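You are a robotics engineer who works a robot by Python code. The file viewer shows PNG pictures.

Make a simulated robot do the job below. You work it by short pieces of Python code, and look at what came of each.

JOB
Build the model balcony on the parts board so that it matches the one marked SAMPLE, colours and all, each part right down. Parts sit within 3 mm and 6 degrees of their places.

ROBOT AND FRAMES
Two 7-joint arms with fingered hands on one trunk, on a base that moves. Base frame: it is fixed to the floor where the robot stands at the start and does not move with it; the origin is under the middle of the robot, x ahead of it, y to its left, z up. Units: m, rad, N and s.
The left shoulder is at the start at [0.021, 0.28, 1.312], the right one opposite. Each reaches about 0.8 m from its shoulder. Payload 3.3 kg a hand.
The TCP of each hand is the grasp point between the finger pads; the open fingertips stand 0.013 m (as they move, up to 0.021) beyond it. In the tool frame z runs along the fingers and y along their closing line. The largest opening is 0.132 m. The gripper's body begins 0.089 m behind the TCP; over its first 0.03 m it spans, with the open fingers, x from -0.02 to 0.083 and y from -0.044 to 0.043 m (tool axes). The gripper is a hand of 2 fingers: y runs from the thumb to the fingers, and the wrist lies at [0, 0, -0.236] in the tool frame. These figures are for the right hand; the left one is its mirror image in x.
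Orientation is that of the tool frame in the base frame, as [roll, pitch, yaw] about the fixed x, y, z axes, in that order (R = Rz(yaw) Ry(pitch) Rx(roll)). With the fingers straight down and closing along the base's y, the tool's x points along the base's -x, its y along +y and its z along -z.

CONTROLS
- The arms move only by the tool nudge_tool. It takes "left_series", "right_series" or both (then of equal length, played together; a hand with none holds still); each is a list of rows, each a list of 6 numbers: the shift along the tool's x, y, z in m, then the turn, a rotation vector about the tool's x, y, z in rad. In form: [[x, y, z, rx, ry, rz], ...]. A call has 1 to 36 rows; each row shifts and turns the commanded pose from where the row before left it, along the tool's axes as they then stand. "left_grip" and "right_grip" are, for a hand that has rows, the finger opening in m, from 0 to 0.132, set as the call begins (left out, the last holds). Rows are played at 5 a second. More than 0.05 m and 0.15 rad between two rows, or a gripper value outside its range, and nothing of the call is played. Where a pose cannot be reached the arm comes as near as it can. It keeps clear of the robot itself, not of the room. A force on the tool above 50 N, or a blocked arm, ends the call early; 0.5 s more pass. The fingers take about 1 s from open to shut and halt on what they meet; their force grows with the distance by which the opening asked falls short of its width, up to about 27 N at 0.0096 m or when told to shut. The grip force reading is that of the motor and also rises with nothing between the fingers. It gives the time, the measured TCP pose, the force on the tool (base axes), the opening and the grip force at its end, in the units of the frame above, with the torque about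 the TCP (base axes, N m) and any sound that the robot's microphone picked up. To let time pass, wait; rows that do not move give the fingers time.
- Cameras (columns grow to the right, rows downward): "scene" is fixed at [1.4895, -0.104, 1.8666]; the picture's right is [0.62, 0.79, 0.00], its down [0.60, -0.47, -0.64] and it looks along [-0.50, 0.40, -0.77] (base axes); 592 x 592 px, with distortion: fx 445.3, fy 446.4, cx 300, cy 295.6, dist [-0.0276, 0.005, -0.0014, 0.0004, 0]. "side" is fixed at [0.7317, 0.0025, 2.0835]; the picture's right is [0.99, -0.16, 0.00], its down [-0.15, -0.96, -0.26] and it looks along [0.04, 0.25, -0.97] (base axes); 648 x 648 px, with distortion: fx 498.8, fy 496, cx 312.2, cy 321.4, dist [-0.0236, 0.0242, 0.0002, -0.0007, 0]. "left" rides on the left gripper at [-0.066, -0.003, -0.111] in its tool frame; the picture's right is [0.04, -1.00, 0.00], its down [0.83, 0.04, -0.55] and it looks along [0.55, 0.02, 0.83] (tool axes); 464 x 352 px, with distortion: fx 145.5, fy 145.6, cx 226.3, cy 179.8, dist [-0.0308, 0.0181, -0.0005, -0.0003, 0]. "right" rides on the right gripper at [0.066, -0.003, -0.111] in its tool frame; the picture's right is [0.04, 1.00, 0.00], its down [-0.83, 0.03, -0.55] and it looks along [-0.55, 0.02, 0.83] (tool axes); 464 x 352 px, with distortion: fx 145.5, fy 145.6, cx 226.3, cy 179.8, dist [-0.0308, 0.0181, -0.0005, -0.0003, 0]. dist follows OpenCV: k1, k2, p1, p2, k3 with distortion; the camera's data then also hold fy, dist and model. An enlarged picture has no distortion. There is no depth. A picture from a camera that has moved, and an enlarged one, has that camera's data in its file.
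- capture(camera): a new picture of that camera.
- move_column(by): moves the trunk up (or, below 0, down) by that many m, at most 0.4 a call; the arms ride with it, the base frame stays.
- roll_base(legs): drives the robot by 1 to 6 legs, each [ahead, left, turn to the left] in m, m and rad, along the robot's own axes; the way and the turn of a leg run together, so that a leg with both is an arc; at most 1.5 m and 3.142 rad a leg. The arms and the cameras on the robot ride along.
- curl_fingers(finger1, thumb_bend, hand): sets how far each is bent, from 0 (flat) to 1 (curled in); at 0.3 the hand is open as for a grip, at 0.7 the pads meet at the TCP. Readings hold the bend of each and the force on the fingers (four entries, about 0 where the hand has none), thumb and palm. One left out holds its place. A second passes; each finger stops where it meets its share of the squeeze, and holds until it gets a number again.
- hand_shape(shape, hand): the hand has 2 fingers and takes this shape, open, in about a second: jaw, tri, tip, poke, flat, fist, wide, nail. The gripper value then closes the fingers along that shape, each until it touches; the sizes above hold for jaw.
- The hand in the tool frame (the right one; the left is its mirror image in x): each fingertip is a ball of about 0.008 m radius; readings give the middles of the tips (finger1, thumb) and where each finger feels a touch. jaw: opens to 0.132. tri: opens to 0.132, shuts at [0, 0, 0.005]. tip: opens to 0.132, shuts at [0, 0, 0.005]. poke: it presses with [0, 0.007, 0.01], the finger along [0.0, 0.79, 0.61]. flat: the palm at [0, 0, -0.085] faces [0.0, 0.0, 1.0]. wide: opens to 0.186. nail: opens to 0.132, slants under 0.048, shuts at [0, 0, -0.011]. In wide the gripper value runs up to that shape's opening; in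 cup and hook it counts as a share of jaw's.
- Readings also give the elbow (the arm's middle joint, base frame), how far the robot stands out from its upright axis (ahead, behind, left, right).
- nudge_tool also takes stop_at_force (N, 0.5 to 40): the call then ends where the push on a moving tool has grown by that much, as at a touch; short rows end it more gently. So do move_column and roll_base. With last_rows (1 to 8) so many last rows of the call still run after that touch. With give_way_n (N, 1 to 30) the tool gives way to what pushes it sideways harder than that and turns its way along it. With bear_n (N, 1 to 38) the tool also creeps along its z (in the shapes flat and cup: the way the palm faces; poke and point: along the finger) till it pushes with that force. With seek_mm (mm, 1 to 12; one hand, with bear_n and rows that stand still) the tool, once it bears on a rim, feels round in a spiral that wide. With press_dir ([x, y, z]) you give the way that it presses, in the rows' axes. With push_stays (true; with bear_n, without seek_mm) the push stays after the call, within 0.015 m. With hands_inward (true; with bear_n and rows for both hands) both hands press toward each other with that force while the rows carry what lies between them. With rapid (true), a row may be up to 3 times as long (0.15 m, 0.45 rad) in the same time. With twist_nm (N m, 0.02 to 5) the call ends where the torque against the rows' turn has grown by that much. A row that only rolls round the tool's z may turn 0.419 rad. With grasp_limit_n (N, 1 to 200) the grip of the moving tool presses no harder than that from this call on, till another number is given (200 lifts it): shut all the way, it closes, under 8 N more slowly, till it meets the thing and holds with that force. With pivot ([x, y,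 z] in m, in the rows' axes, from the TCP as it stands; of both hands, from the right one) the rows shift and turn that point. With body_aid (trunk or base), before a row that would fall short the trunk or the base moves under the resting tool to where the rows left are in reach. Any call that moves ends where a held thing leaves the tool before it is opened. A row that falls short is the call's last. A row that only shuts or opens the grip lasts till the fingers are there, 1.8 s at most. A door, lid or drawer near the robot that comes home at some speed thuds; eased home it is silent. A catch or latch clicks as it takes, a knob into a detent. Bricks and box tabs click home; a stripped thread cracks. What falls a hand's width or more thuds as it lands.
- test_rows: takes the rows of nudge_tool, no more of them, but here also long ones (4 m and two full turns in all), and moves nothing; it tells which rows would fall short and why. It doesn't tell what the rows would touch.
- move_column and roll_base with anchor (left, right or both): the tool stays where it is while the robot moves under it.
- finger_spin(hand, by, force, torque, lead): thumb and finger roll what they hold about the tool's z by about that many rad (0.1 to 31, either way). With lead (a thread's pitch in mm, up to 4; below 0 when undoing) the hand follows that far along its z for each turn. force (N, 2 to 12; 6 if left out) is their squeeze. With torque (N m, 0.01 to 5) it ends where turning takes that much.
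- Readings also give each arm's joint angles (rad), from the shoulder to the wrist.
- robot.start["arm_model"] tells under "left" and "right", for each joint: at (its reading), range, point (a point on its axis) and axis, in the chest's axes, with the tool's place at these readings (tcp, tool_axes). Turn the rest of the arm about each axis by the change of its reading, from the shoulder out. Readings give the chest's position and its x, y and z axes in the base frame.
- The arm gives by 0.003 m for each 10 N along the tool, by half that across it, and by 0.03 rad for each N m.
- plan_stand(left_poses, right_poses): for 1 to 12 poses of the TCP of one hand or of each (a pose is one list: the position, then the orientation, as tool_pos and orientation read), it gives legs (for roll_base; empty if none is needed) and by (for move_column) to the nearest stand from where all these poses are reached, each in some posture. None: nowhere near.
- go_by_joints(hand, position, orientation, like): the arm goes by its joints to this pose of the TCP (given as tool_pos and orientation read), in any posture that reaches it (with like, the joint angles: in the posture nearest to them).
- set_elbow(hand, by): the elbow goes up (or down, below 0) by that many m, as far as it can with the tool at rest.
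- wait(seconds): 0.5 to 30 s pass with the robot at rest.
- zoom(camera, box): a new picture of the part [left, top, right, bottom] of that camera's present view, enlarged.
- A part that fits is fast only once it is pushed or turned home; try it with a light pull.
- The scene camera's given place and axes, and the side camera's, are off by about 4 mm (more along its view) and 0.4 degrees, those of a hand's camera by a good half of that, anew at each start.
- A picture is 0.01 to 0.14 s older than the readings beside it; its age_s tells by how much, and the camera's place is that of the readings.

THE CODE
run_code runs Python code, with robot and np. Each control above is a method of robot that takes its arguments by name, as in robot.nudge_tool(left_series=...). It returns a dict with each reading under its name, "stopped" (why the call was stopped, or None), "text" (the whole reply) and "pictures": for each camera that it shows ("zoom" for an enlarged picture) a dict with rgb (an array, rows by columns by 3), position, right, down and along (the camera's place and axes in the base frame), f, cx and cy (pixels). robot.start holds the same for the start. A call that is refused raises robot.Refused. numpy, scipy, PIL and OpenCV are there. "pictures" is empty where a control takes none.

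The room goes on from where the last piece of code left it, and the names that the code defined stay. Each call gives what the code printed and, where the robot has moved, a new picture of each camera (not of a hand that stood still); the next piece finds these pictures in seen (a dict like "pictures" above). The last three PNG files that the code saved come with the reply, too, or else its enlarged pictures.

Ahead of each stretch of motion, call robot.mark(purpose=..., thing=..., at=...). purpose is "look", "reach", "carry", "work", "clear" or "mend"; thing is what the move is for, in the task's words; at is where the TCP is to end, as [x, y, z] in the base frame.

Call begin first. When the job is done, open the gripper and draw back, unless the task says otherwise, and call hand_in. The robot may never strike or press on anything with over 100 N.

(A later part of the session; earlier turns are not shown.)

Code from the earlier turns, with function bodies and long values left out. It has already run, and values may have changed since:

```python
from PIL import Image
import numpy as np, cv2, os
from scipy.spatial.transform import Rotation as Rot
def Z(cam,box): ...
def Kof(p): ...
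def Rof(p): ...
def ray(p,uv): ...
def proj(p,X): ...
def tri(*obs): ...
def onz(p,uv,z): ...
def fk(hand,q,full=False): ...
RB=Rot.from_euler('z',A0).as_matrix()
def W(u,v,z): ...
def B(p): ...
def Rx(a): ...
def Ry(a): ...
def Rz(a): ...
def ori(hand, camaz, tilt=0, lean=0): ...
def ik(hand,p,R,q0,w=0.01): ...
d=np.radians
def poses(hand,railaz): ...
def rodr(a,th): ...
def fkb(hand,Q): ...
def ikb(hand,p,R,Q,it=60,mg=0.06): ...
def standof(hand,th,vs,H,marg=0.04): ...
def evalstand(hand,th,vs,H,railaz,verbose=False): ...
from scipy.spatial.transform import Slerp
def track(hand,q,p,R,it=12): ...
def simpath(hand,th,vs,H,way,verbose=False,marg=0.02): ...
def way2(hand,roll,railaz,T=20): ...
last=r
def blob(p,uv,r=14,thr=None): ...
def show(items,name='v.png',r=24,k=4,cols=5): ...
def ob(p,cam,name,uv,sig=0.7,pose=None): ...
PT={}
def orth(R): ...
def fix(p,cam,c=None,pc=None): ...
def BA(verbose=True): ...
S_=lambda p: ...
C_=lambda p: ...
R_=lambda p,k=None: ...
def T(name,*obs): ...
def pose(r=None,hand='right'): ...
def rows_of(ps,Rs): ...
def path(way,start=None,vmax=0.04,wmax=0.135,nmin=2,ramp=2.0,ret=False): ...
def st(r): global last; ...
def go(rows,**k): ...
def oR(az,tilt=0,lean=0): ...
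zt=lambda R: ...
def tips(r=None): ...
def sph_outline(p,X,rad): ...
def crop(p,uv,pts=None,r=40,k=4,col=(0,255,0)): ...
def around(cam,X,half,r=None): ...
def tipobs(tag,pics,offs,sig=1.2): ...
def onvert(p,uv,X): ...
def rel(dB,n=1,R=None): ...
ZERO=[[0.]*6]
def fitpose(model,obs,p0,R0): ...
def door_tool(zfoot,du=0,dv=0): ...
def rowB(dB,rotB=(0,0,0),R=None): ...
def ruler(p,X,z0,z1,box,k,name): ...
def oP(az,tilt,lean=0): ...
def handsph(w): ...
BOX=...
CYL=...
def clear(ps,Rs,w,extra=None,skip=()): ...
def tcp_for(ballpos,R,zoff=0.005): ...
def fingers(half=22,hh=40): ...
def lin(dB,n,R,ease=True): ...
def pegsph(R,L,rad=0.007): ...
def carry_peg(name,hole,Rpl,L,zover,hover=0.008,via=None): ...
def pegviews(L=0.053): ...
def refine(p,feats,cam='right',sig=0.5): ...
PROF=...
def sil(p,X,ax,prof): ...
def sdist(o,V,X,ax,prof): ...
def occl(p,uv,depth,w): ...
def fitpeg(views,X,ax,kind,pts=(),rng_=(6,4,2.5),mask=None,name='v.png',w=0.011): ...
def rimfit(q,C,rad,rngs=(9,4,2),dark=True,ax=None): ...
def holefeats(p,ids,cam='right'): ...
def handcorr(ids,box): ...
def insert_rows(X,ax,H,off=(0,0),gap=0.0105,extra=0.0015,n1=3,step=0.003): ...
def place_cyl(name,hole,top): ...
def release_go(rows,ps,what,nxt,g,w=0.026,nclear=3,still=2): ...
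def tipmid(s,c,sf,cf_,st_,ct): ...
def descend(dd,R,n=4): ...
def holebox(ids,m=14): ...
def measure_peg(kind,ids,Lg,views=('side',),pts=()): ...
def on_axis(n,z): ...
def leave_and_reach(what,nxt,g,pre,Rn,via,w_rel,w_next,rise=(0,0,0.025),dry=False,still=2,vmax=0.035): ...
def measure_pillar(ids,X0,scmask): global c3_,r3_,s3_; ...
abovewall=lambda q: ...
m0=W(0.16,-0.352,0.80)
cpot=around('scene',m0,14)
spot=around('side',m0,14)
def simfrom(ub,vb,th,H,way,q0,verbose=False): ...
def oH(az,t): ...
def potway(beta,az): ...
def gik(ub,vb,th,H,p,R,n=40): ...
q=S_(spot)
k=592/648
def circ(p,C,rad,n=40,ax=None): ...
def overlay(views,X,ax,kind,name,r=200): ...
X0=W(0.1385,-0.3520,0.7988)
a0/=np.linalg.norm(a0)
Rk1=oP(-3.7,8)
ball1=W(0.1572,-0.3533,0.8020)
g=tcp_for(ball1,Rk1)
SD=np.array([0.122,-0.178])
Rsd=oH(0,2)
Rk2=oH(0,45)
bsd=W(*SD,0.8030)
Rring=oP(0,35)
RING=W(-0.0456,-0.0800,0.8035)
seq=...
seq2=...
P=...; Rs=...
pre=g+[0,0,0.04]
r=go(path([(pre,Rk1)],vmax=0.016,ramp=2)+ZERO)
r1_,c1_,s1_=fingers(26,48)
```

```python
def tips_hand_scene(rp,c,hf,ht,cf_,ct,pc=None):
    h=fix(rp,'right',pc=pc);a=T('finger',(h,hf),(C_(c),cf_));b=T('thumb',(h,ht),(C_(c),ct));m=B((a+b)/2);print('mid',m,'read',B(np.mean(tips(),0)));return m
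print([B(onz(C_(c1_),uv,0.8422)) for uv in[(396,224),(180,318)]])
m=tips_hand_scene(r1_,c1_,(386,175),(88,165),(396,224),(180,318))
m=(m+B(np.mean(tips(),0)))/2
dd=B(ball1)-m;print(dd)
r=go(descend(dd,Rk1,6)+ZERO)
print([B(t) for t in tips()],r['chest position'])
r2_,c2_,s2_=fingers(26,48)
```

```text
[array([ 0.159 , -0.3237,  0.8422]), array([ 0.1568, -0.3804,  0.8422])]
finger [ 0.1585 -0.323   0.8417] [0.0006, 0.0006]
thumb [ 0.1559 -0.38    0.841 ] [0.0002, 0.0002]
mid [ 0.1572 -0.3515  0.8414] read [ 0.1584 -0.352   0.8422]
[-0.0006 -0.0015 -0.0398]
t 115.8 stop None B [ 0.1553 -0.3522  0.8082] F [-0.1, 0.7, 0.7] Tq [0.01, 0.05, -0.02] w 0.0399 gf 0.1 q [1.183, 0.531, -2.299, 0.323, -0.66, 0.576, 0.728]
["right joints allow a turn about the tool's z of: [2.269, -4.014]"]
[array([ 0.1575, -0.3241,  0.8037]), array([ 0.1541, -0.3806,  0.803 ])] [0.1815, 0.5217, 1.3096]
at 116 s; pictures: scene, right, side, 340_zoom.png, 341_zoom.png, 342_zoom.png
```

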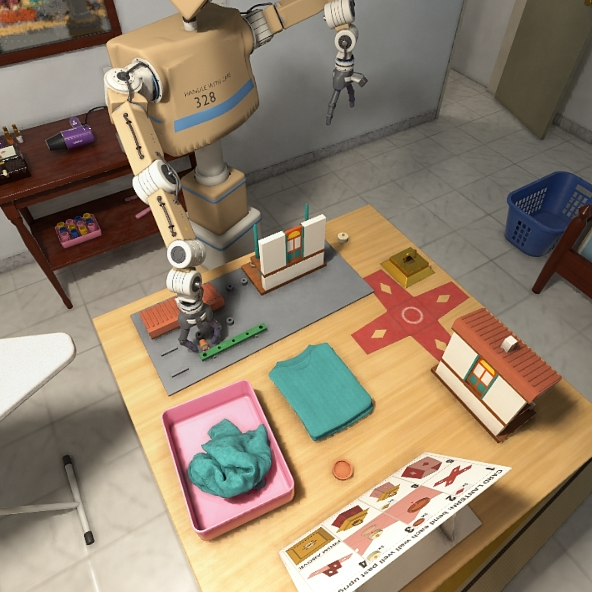

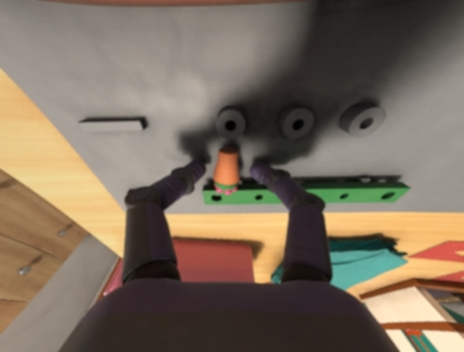

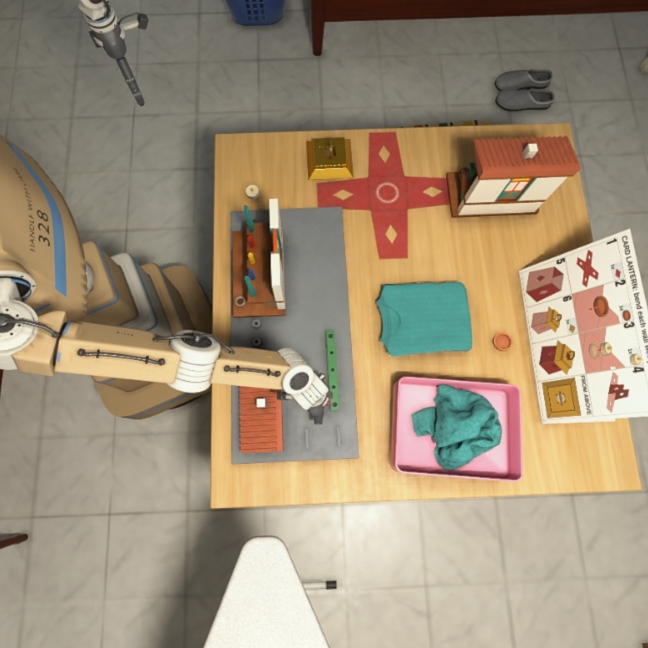

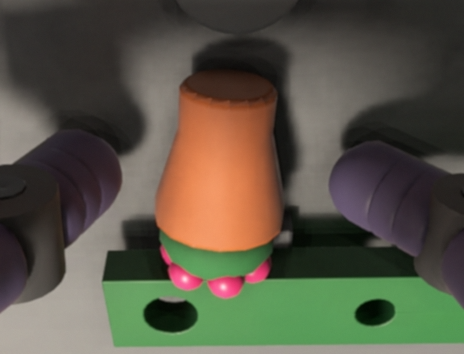

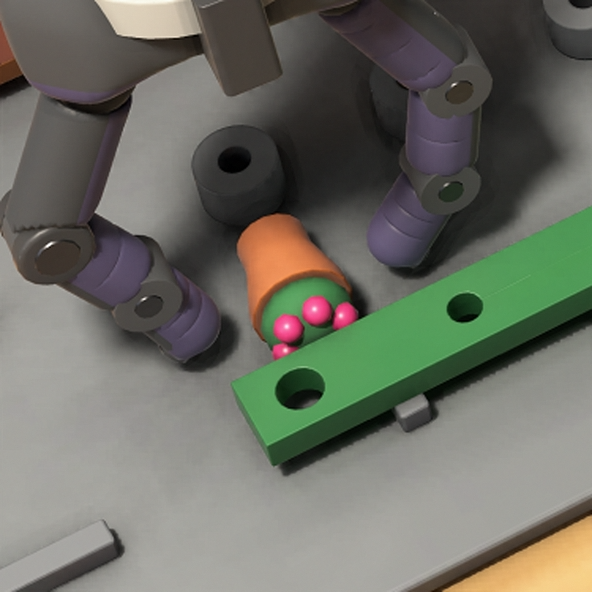

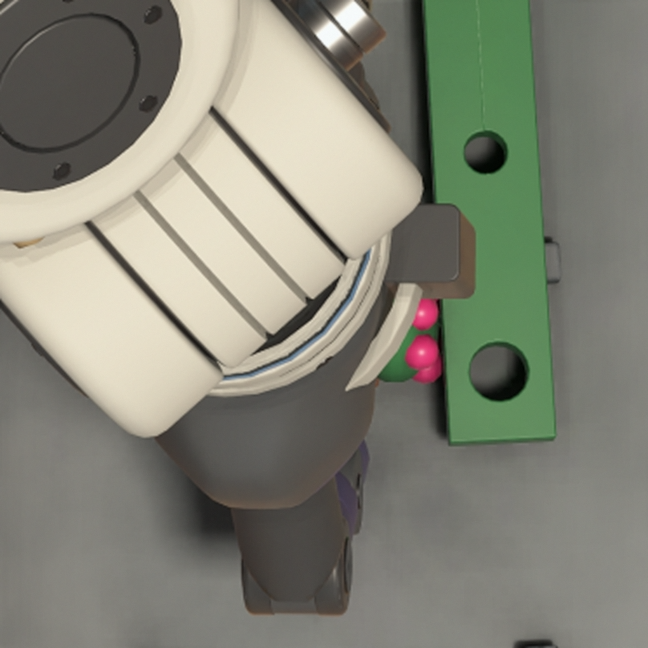

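```python
F=[(PT['r1'],rimfit(R_(r2_),PT['r1'],0.0063,rngs=(12,5,2))[0]),(PT['r2'],rimfit(R_(r2_),PT['r2'],0.0046,rngs=(12,5,2))[0])]
h=refine(r2_,F)
a=T('finger',(h,(374,186)),(C_(c2_),(399,236)));b=T('thumb',(h,(76,177)),(C_(c2_),(187,327)));m=B((a+b)/2)
dd=B(ball1)-m;print(m,dd)
assert np.abs(dd).max()<0.004
r=go(lin(dd*[0.3,0.8,1],1,Rk1))
r=go(ZERO,right_grip=0.0,grasp_limit_n=10)
print(r['right_fingertips'],r['right_finger forces'],[B(t) for t in tips()])
r2_,c2_,s2_=fingers(26,48)
```

```text
pose corr [ 0.0011 -0.0003 -0.0012 -0.0001 -0.0004 -0.0007] res [-0.1 -0.2  0.1  0.2]
finger [ 0.1589 -0.3236  0.8021] [0.0003, 0.0003]
thumb [ 0.1558 -0.381   0.802 ] [0.0003, 0.0003]
[ 0.1574 -0.3523  0.802 ] [-0.0002 -0.001  -0.    ]
t 116.5 stop None B [ 0.1556 -0.3535  0.8075] F [0.2, -0.2, 0.4] Tq [-0.02, -0.02, 0.04] w 0.0399 gf 0.0 q [1.182, 0.531, -2.302, 0.319, -0.658, 0.579, 0.728]
["right joints allow a turn about the tool's z of: [2.269, -4.014]"]
t 117.9 stop None B [ 0.1558 -0.3533  0.8073] F [0.2, 0.5, -0.4] Tq [0.0, 0.05, 0.01] w 0.0195 gf 10.0 q [1.182, 0.531, -2.304, 0.318, -0.656, 0.581, 0.73]
["right joints allow a turn about the tool's z of: [2.269, -4.014]"]
[[-0.0001, 0.0163, 0.0057], [-0.0004, -0.0177, 0.0039]] [7.8, 0.0, 0.1, 0.0, 7.7, 0.0] [array([ 0.1577, -0.3371,  0.8016]), array([ 0.1557, -0.3711,  0.8035])]
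at 118 s; pictures: scene, right, side, 347_zoom.png, 348_zoom.png, 349_zoom.png
```

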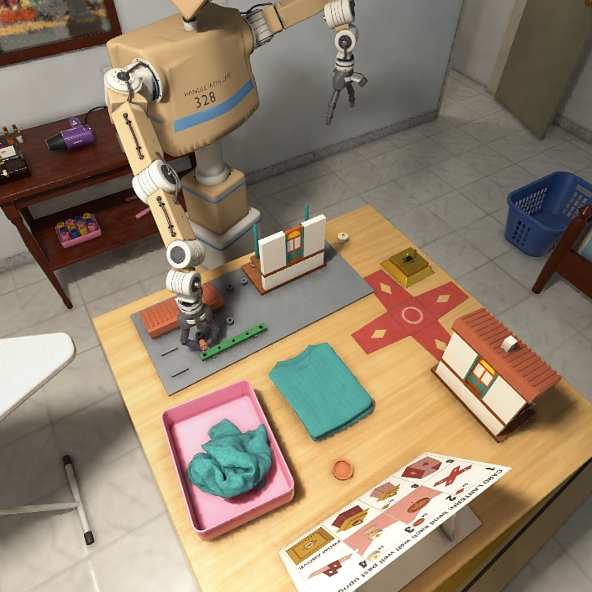

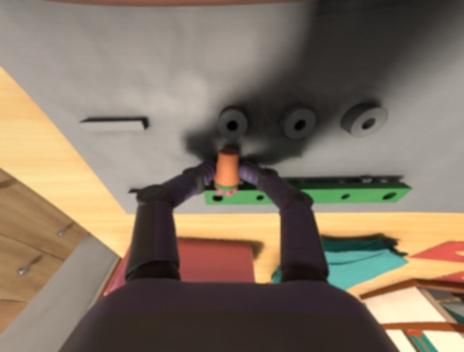

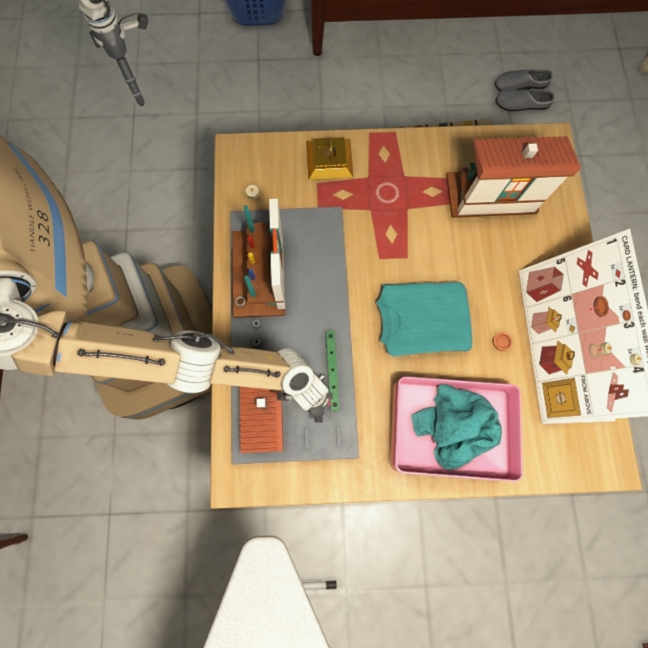

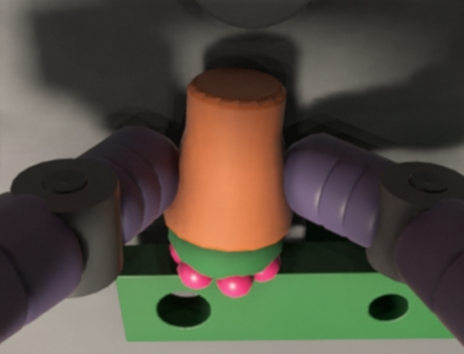

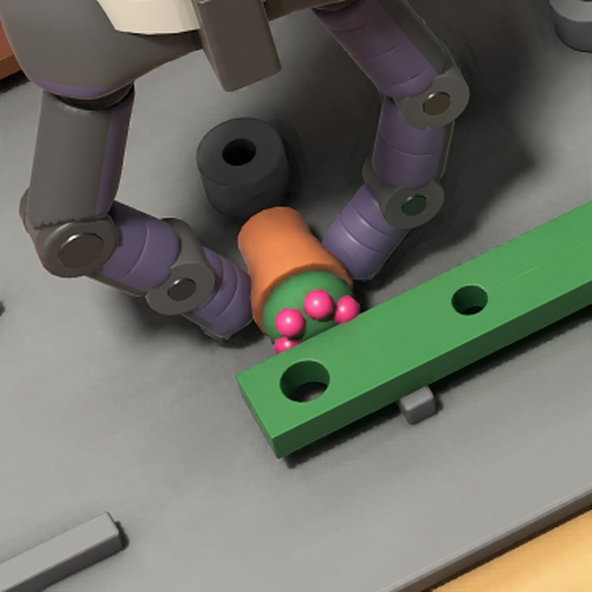

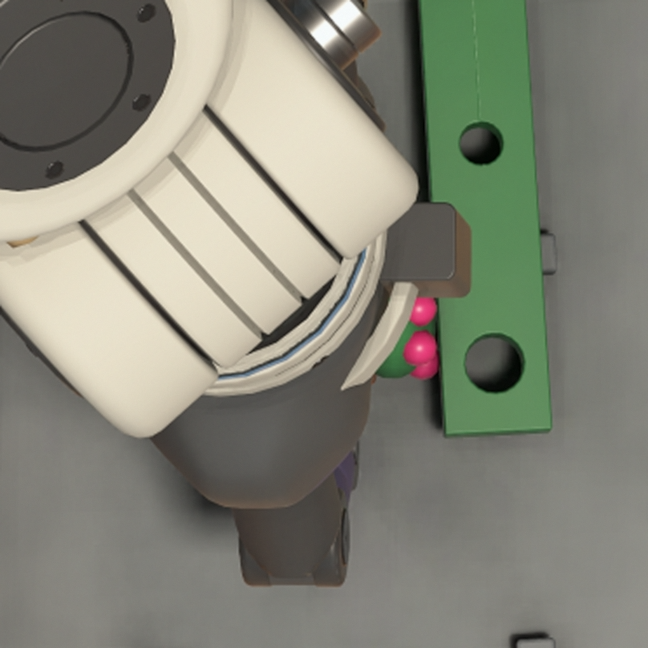

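```python
del BOX['pot']
p,R=pose();gs=tcp_for(bsd,Rsd)
rows,ps,Rr=path([(p+RB@[-0.004,0,0.025],R),(W(0.135,-0.32,0.875),oR(215,6)),(W(0.115,-0.24,0.89),oR(295,4)),(gs+[0,0,0.055],oR(350,2)),(gs+[0,0,0.03],Rsd)],vmax=0.018,wmax=0.135,ramp=2,ret=True)
print(len(rows),clear(ps,Rr,0.02));t=robot.test_rows(right_series=rows)['text'];assert t.startswith('every'),t
robot.mark(purpose='mend',thing='flower pot',at=list(map(float,gs)))
r=go(rows+ZERO)
print(r['right_fingertips'],r['right_finger forces'],[B(t) for t in tips()])
r1_,c1_,s1_=fingers(26,48)
```

```text
27 {'board': np.float64(2.8), 'rail': np.float64(13.9), 'hold1': np.float64(28.7), 'hold2': np.float64(25.2)}
t 124.5 stop None B [ 0.1228 -0.1783  0.8403] F [-0.5, 1.3, -0.2] Tq [-0.01, -0.03, 0.02] w 0.0193 gf 10.0 q [1.393, 0.335, -2.253, 0.665, -0.892, 0.4, -2.21]
["right joints allow a turn about the tool's z of: [5.585, -1.047]"]
[[-0.0001, 0.0163, 0.0057], [-0.0004, -0.0177, 0.0039]] [8.5, 0.0, 0.0, 0.0, 8.3, 0.0] [array([ 0.1229, -0.1946,  0.8345]), array([ 0.1226, -0.1606,  0.8365])]
at 125 s; pictures: scene, right, side, 354_zoom.png, 355_zoom.png, 356_zoom.png
```

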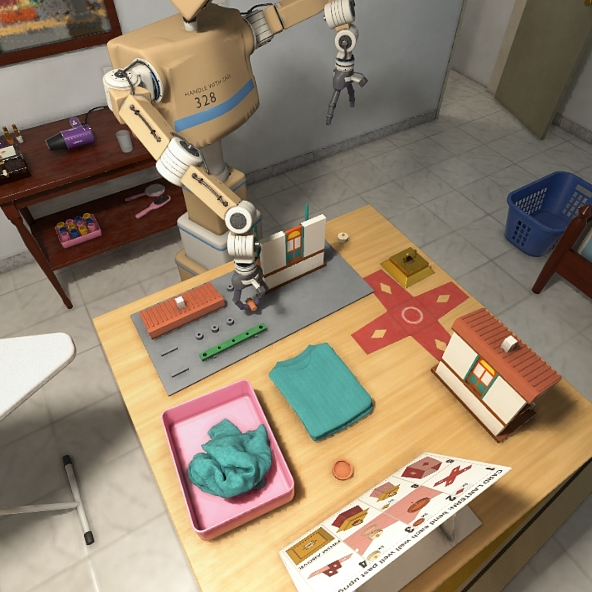

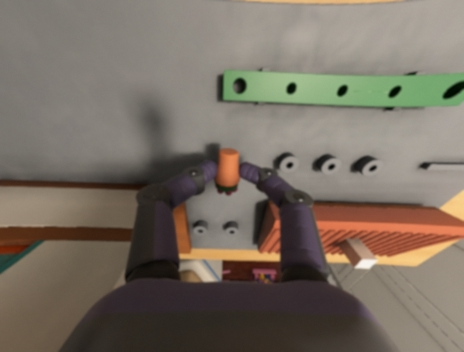

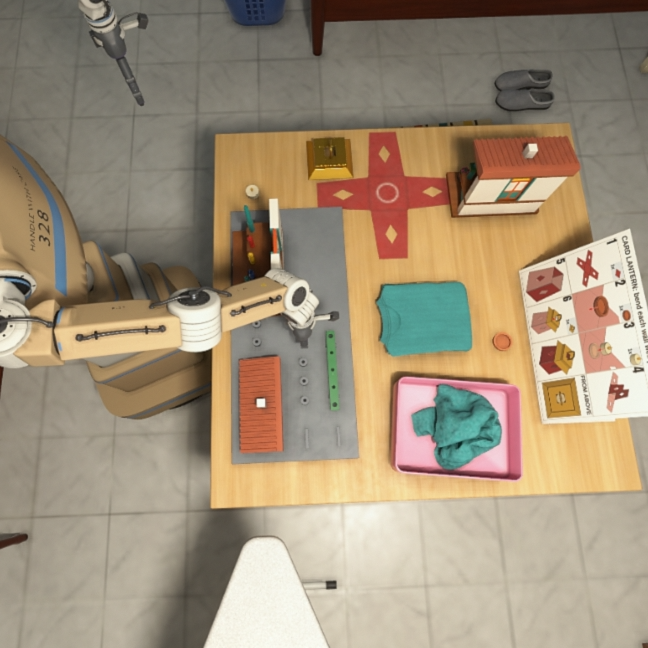

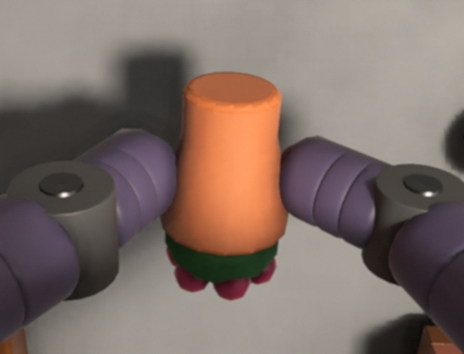

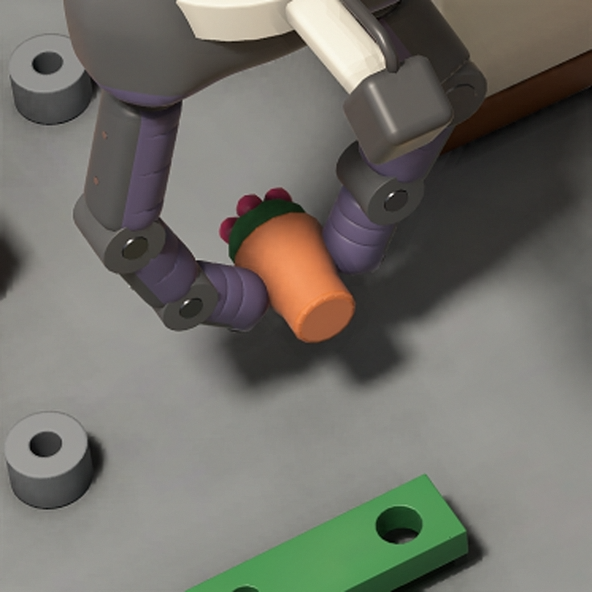

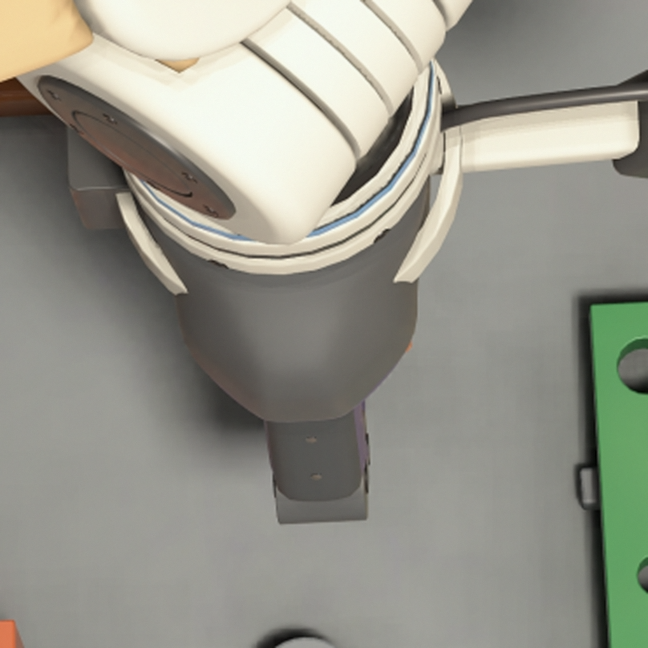

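```python
R=pose()[1]
r=go(lin([0,0,-0.018],4,R,False)+lin([0,0,-0.016],6,R,False),stop_at_force=2.5)
print([B(t) for t in tips()],r['right_finger forces'])
r1_,c1_,s1_=fingers(26,48)
```

```text
t 127.2 stop stopped in row 10 (right hand): the force on the tool changed by as much as was asked; the commanded pose now lies on the row's line, as far along as the tool got B [ 0.1222 -0.1778  0.8086] F [-0.6, 0.1, 0.7] Tq [0.0, 0.0, 0.01] w 0.0198 gf 10.0 q [1.257, 0.215, -2.365, 0.384, -0.803, 0.56, -2.206]
["right joints allow a turn about the tool's z of: [5.236, -1.047]", "stopped in row 10 (right hand): the force on the tool changed by as much as was asked; the commanded pose now lies on the row's line, as far along as the tool got"]
[array([ 0.1223, -0.194 ,  0.8028]), array([ 0.1219, -0.1601,  0.8048])] [8.8, 0.0, 0.1, 0.1, 8.8, 0.0]
at 127 s; pictures: scene, right, side, 360_zoom.png, 361_zoom.png, 362_zoom.png
```

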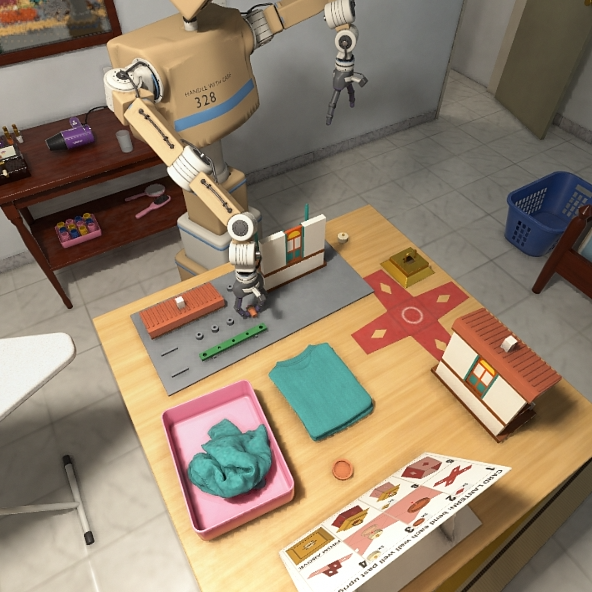

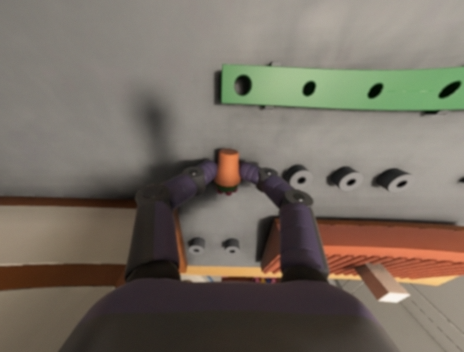

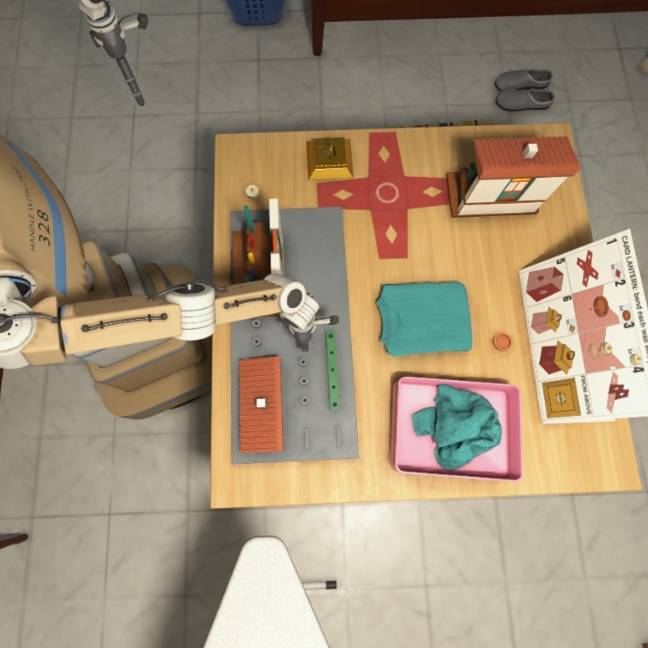

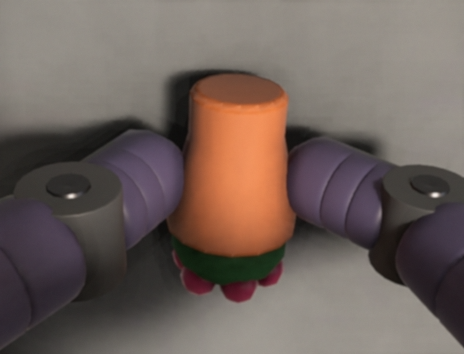

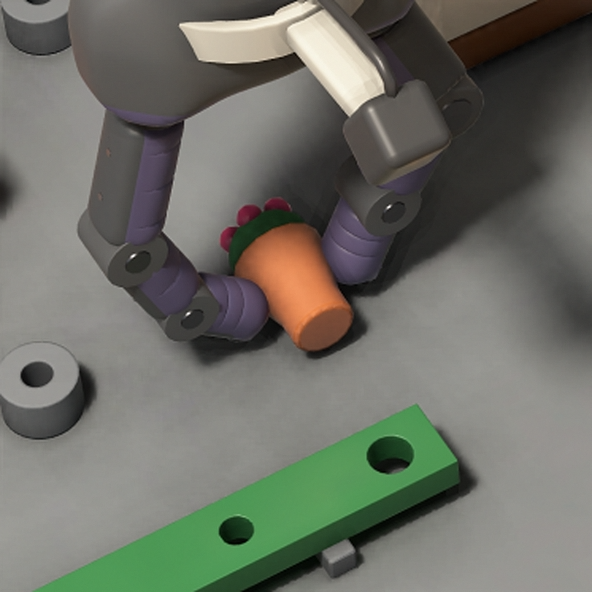

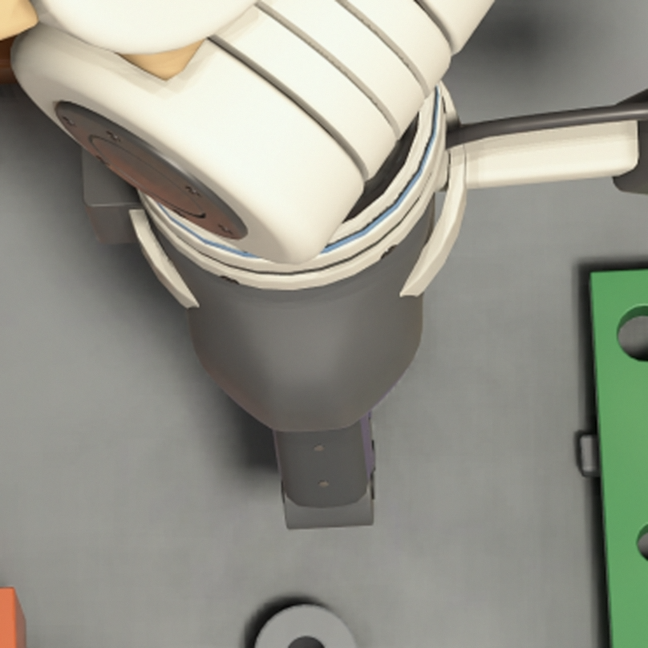

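```python
p,R=pose();ballc=p+0.005*R[:,2]
n=9;s=np.r_[0,np.cumsum(np.sin(np.pi*(np.arange(n)+.5)/n)**0.7)];s/=s[-1]
Rs=Slerp([0,1],Rot.from_matrix([R,Rk2]))(s).as_matrix()
ps=[ballc+[0,0,0.004*min(1,4*x)]-0.005*Rr_[:,2] for x,Rr_ in zip(s,Rs)]
rows=rows_of(ps,Rs);print(np.linalg.norm(np.array(rows)[:,3:],axis=1).max())
r=go(ZERO*3+rows+ZERO,right_grip=0.036)
print([B(t) for t in tips()],r['right_finger forces'])
r1_,c1_,s1_=fingers(26,48)
```

```text
0.1167580107721602
t 131.7 stop None B [ 0.1187 -0.1778  0.8101] F [-0.6, -0.2, 0.1] Tq [0.01, -0.02, -0.02] w 0.0367 gf 0.0 q [1.185, 0.613, -2.197, 1.438, -0.264, -0.932, -2.175]
["right joints allow a turn about the tool's z of: [6.283, -1.222]"]
[array([ 0.1218, -0.2044,  0.8072]), array([ 0.1218, -0.1504,  0.8075])] [0.0, 0.0, 0.0, 0.0, 0.0, 0.0]
at 132 s; pictures: scene, right, side, 366_zoom.png, 367_zoom.png, 368_zoom.png
```

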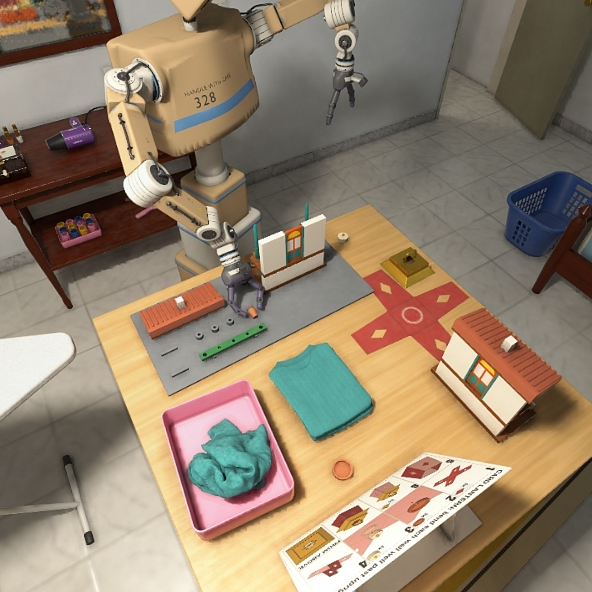

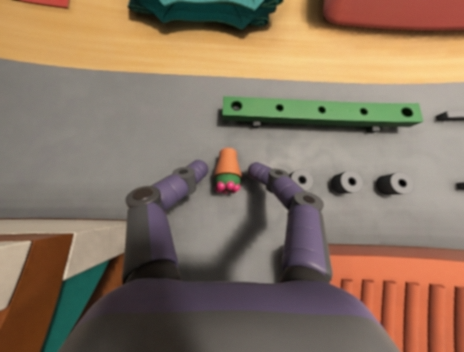

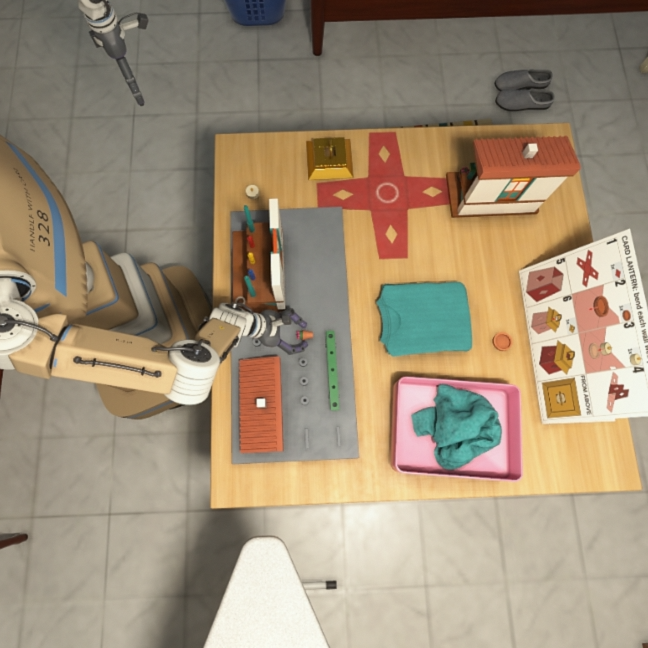

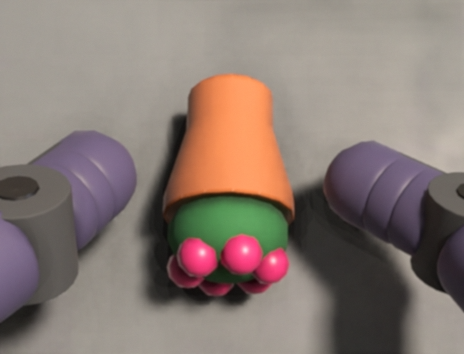

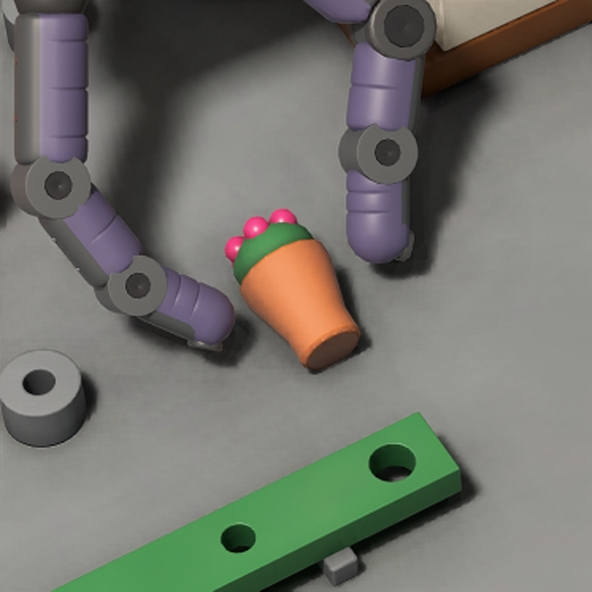

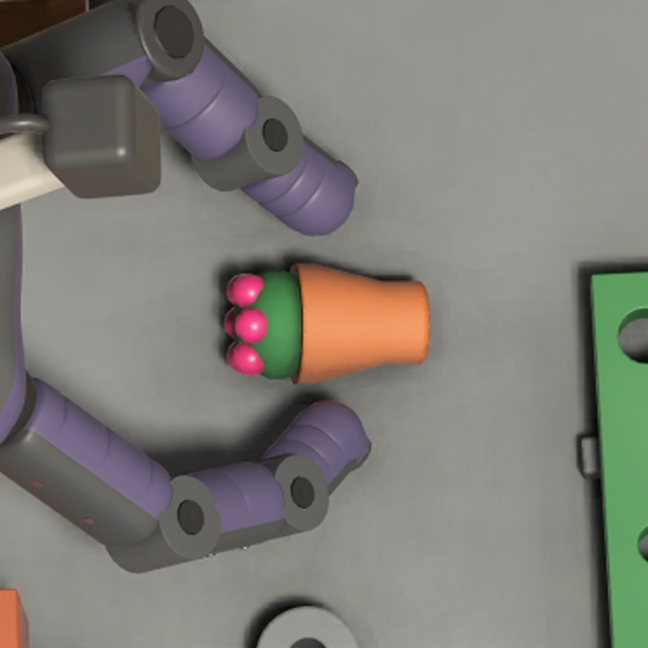

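```python
m=tipmid(s1_,c1_,(329,439),(204,314),(316,196),(378,232))
f0=T('foot centre',(S_(s1_),(427,322)),(C_(c1_),(332,349)))
fa=T('fl top',(S_(s1_),(250,325)),(C_(c1_),(257,230)))
a0=RB@np.array([-np.cos(d(10)),0,np.sin(d(10))])
Xp,axp=fitpeg([S_(s1_),C_(c1_)],f0,a0,'pot',rng_=(8,5,3),w=0.036,mask=[lambda c:c[:,0]>270,lambda c:c[:,1]>245+(300-c[:,0])*0.35])
print('pinch pt',B(Xp+axp*0.020),m)
```

```text
finger [ 0.1219 -0.2044  0.8079] [0.0003, 0.0003]
thumb [ 0.1214 -0.1516  0.8072] [0.0001, 0.0001]
mid [ 0.1217 -0.178   0.8075] read [ 0.1218 -0.1774  0.8073]
foot centre [ 0.1438 -0.1783  0.7991] [0.0001, 0.0001]
fl top [ 0.1063 -0.1799  0.8107] [0.0001, 0.0001]
median res mm 0.2938769594575622 shoulder [ 0.1427 -0.1773  0.7956] axis [-0.9774 -0.0203  0.2103] tip [ 0.1427 -0.1773  0.7956]
pinch pt [ 0.1231 -0.1777  0.7998] [ 0.1217 -0.178   0.8075]
at 132 s; pictures: v.png
```

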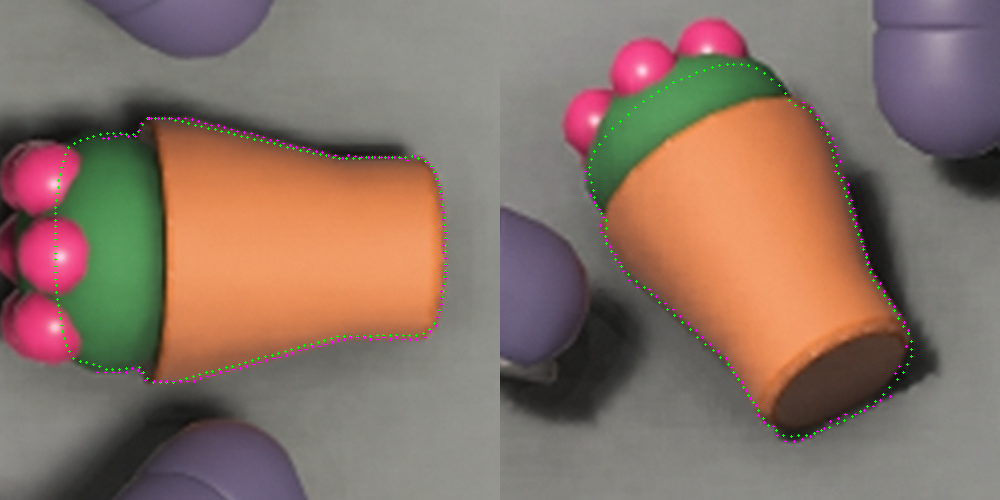

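```python
r=go(lin([0.002,-0.0003,-0.0053],2,Rk2))
r=go(ZERO,right_grip=0.0,grasp_limit_n=12)
print(r['right_fingertips'],r['right_finger forces'],[B(t) for t in tips()])
r2_,c2_,s2_=fingers(26,48)
```

```text
t 132.4 stop None B [ 0.12   -0.1787  0.8049] F [-0.6, 0.1, 0.9] Tq [-0.03, 0.0, -0.02] w 0.0367 gf 0.0 q [1.175, 0.6, -2.204, 1.41, -0.248, -0.916, -2.178]
["right joints allow a turn about the tool's z of: [6.283, -1.222]"]
t 133.9 stop None B [ 0.1198 -0.1786  0.8046] F [-0.8, 0.1, 0.9] Tq [-0.03, -0.02, 0.0] w 0.0195 gf 11.8 q [1.175, 0.6, -2.204, 1.41, -0.248, -0.916, -2.178]
["right joints allow a turn about the tool's z of: [6.283, -1.222]"]
[[0.0, 0.0156, 0.0046], [0.0001, -0.0172, 0.0043]] [10.9, 0.0, 0.0, 0.0, 10.8, 0.1] [array([ 0.123 , -0.1942,  0.8014]), array([ 0.123 , -0.1614,  0.8016])]
at 134 s; pictures: scene, right, side, 373_zoom.png, 374_zoom.png, 375_zoom.png
```

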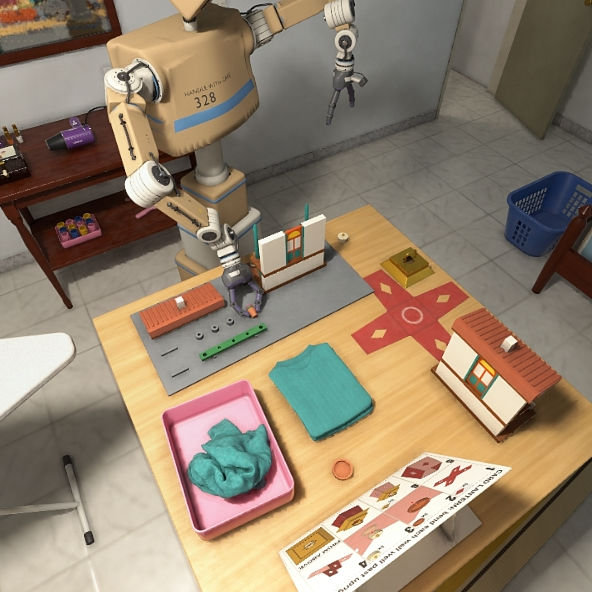

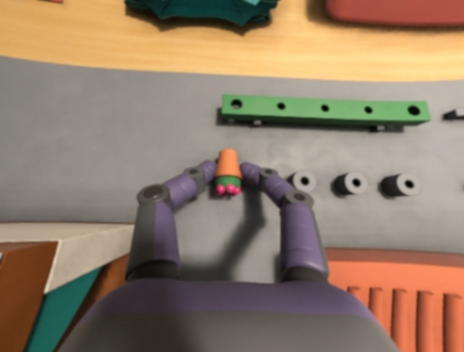

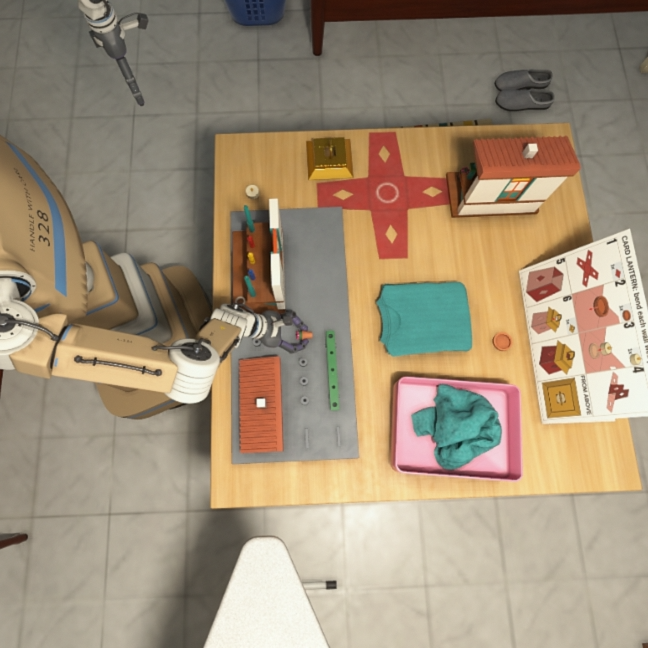

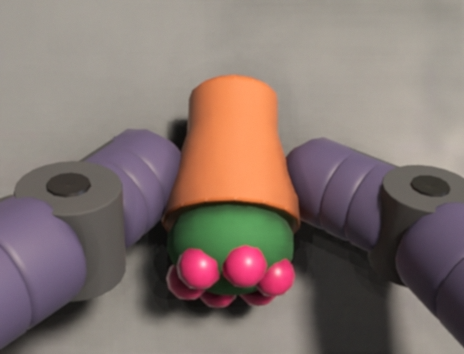

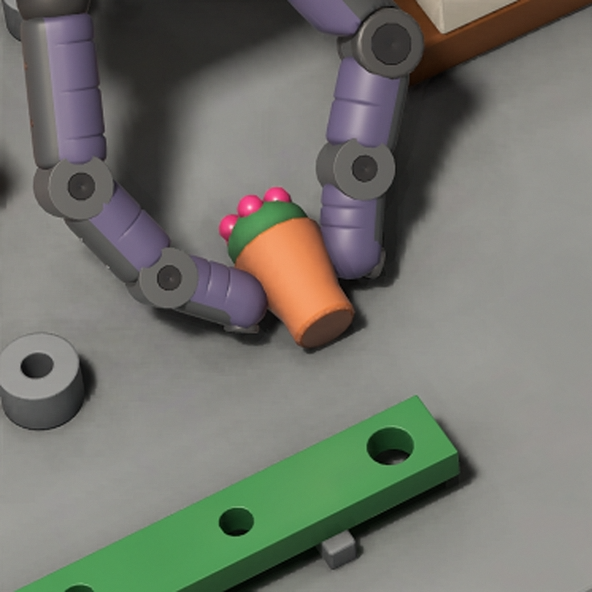

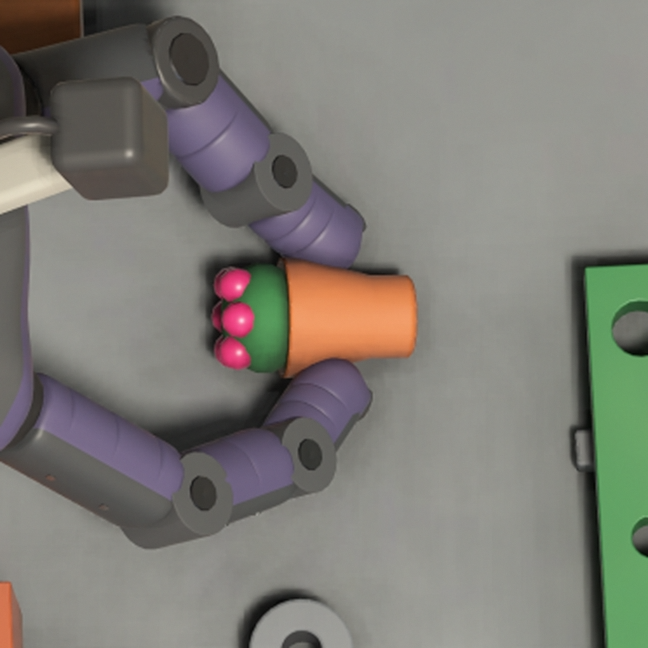

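```python
p,R=pose()
Rring=oP(-14,36)
potsph=np.array([[0.0147,0,0.005+0.0105,0.009],[0,0,0.005,0.013],[-0.008,0,-0.001,0.013]])
hov=tcp_for(RING+[0,0,0.020+0.007+0.022],Rring)
way=[(p+RB@[0.002,-0.003,0.03],R),(W(0.11,-0.215,0.90),oR(335,43)),(W(0.06,-0.225,0.925),oR(265,39)),(W(-0.01,-0.19,0.895),oR(200,36)),(W(-0.052,-0.135,0.875),oP(-8,36)),(hov+RB@[-0.003,-0.006,0.012],Rring),(hov,Rring)]
rows,ps,Rr=path(way,vmax=0.018,wmax=0.13,ramp=2,ret=True)
print(len(rows),clear(ps[3:],Rr[3:],0.02,potsph));print(robot.test_rows(right_series=rows)['text'])
print((1000*simfrom(-0.473,-0.02,d(21.6),1.31,[('w',B(a),b) for a,b in way],last['right_joint angles'],True)).round())
```

```text
34 {'wall': np.float64(26.3), 'floor': np.float64(11.3), 'base': np.float64(23.4), 'pilB': np.float64(19.1), 'blu': np.float64(25.8)}
every row is in reach
right fingertips at the last pose, as now bent (base frame): [[0.604, 0.43, 0.853], [0.592, 0.399, 0.853]]
w         0.0 0.0 [ 1.19  0.67 -2.1   1.49 -0.32 -0.94 -2.23] [-0.09 -0.35  1.21]
w         0.0 0.0 [ 1.12  0.95 -1.73  1.79 -0.56 -1.   -1.92] [-0.11 -0.42  1.22]
w         0.0 0.0 [ 0.84  1.02 -1.22  2.01 -1.06 -1.08 -0.49] [-0.14 -0.44  1.2 ]
w         0.0 0.0 [ 1.25  0.72 -1.93  2.09 -1.35 -1.1   1.48] [-0.09 -0.35  1.23]
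w         0.0 0.0 [ 1.48  0.02 -2.47  1.99 -1.36 -0.78  2.71] [-0.09 -0.16  1.26]
w         0.0 0.0 [ 1.46 -0.12 -2.39  1.75 -1.36 -0.59  2.68] [-0.11 -0.12  1.26]
w         0.0 0.0 [ 1.41 -0.1  -2.36  1.68 -1.36 -0.62  2.61] [-0.11 -0.13  1.25]
[0. 0. 0. 0. 0. 0. 0.]
at 134 s; pictures: scene, side
```

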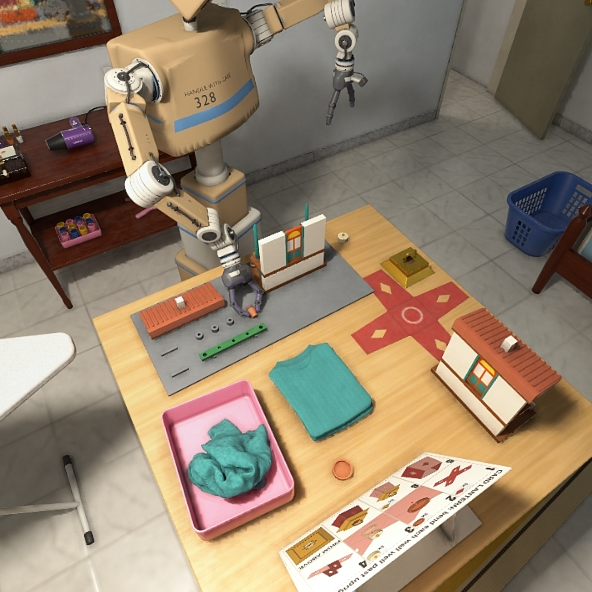

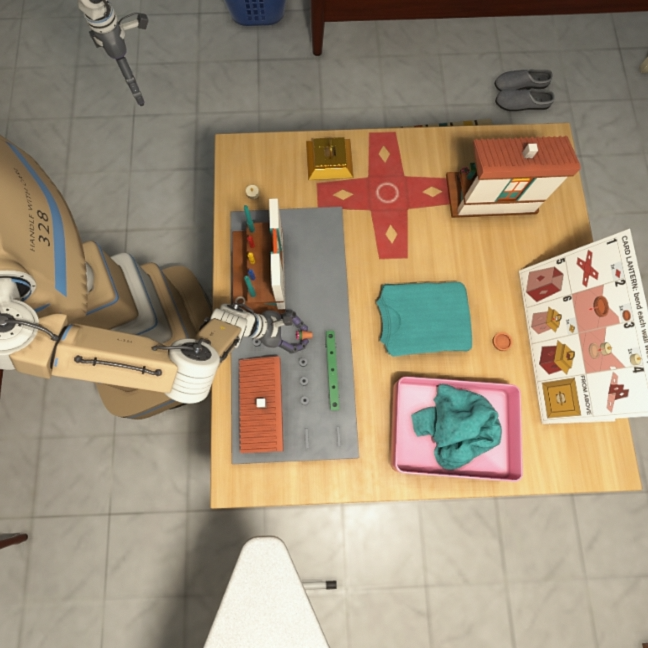

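```python
way=[(p+RB@[0.002,-0.003,0.03],R),(W(0.11,-0.215,0.90),oR(335,43)),(W(0.06,-0.23,0.925),oR(265,39)),(W(-0.012,-0.205,0.895),oR(200,36)),(W(-0.055,-0.15,0.868),oP(-10,36)),(W(-0.06,-0.11,0.858),Rring)]
rows,ps,Rr=path(way,vmax=0.018,wmax=0.13,ramp=2,ret=True)
print(len(rows),clear(ps[3:],Rr[3:],0.02,potsph));t=robot.test_rows(right_series=rows)['text'];assert t.startswith('every'),t
robot.mark(purpose='carry',thing='flower pot',at=list(map(float,tcp_for(RING+[0,0,0.02],Rring))))
r=go(rows+ZERO)
print(r['right_fingertips'],r['right_finger forces'],[B(t) for t in tips()])
r1_,c1_,s1_=fingers(26,60)
```

```text
33 {'wall': np.float64(26.2), 'floor': np.float64(23.0), 'base': np.float64(24.8)}
t 141.2 stop None B [-0.0598 -0.11    0.8581] F [0.5, 0.0, -0.2] Tq [-0.01, 0.02, 0.01] w 0.0181 gf 12.0 q [1.443, -0.093, -2.438, 1.845, -1.384, -0.658, 2.78]
["right joints allow a turn about the tool's z of: [0.175, -5.76]"]
[[0.0, 0.0156, 0.0046], [-0.0005, -0.0169, 0.0036]] [10.2, 0.0, 0.0, 0.0, 10.2, 0.0] [array([-0.0535, -0.0955,  0.8543]), array([-0.0613, -0.1271,  0.8555])]
at 141 s; pictures: scene, right, side, 382_zoom.png, 383_zoom.png, 384_zoom.png
```

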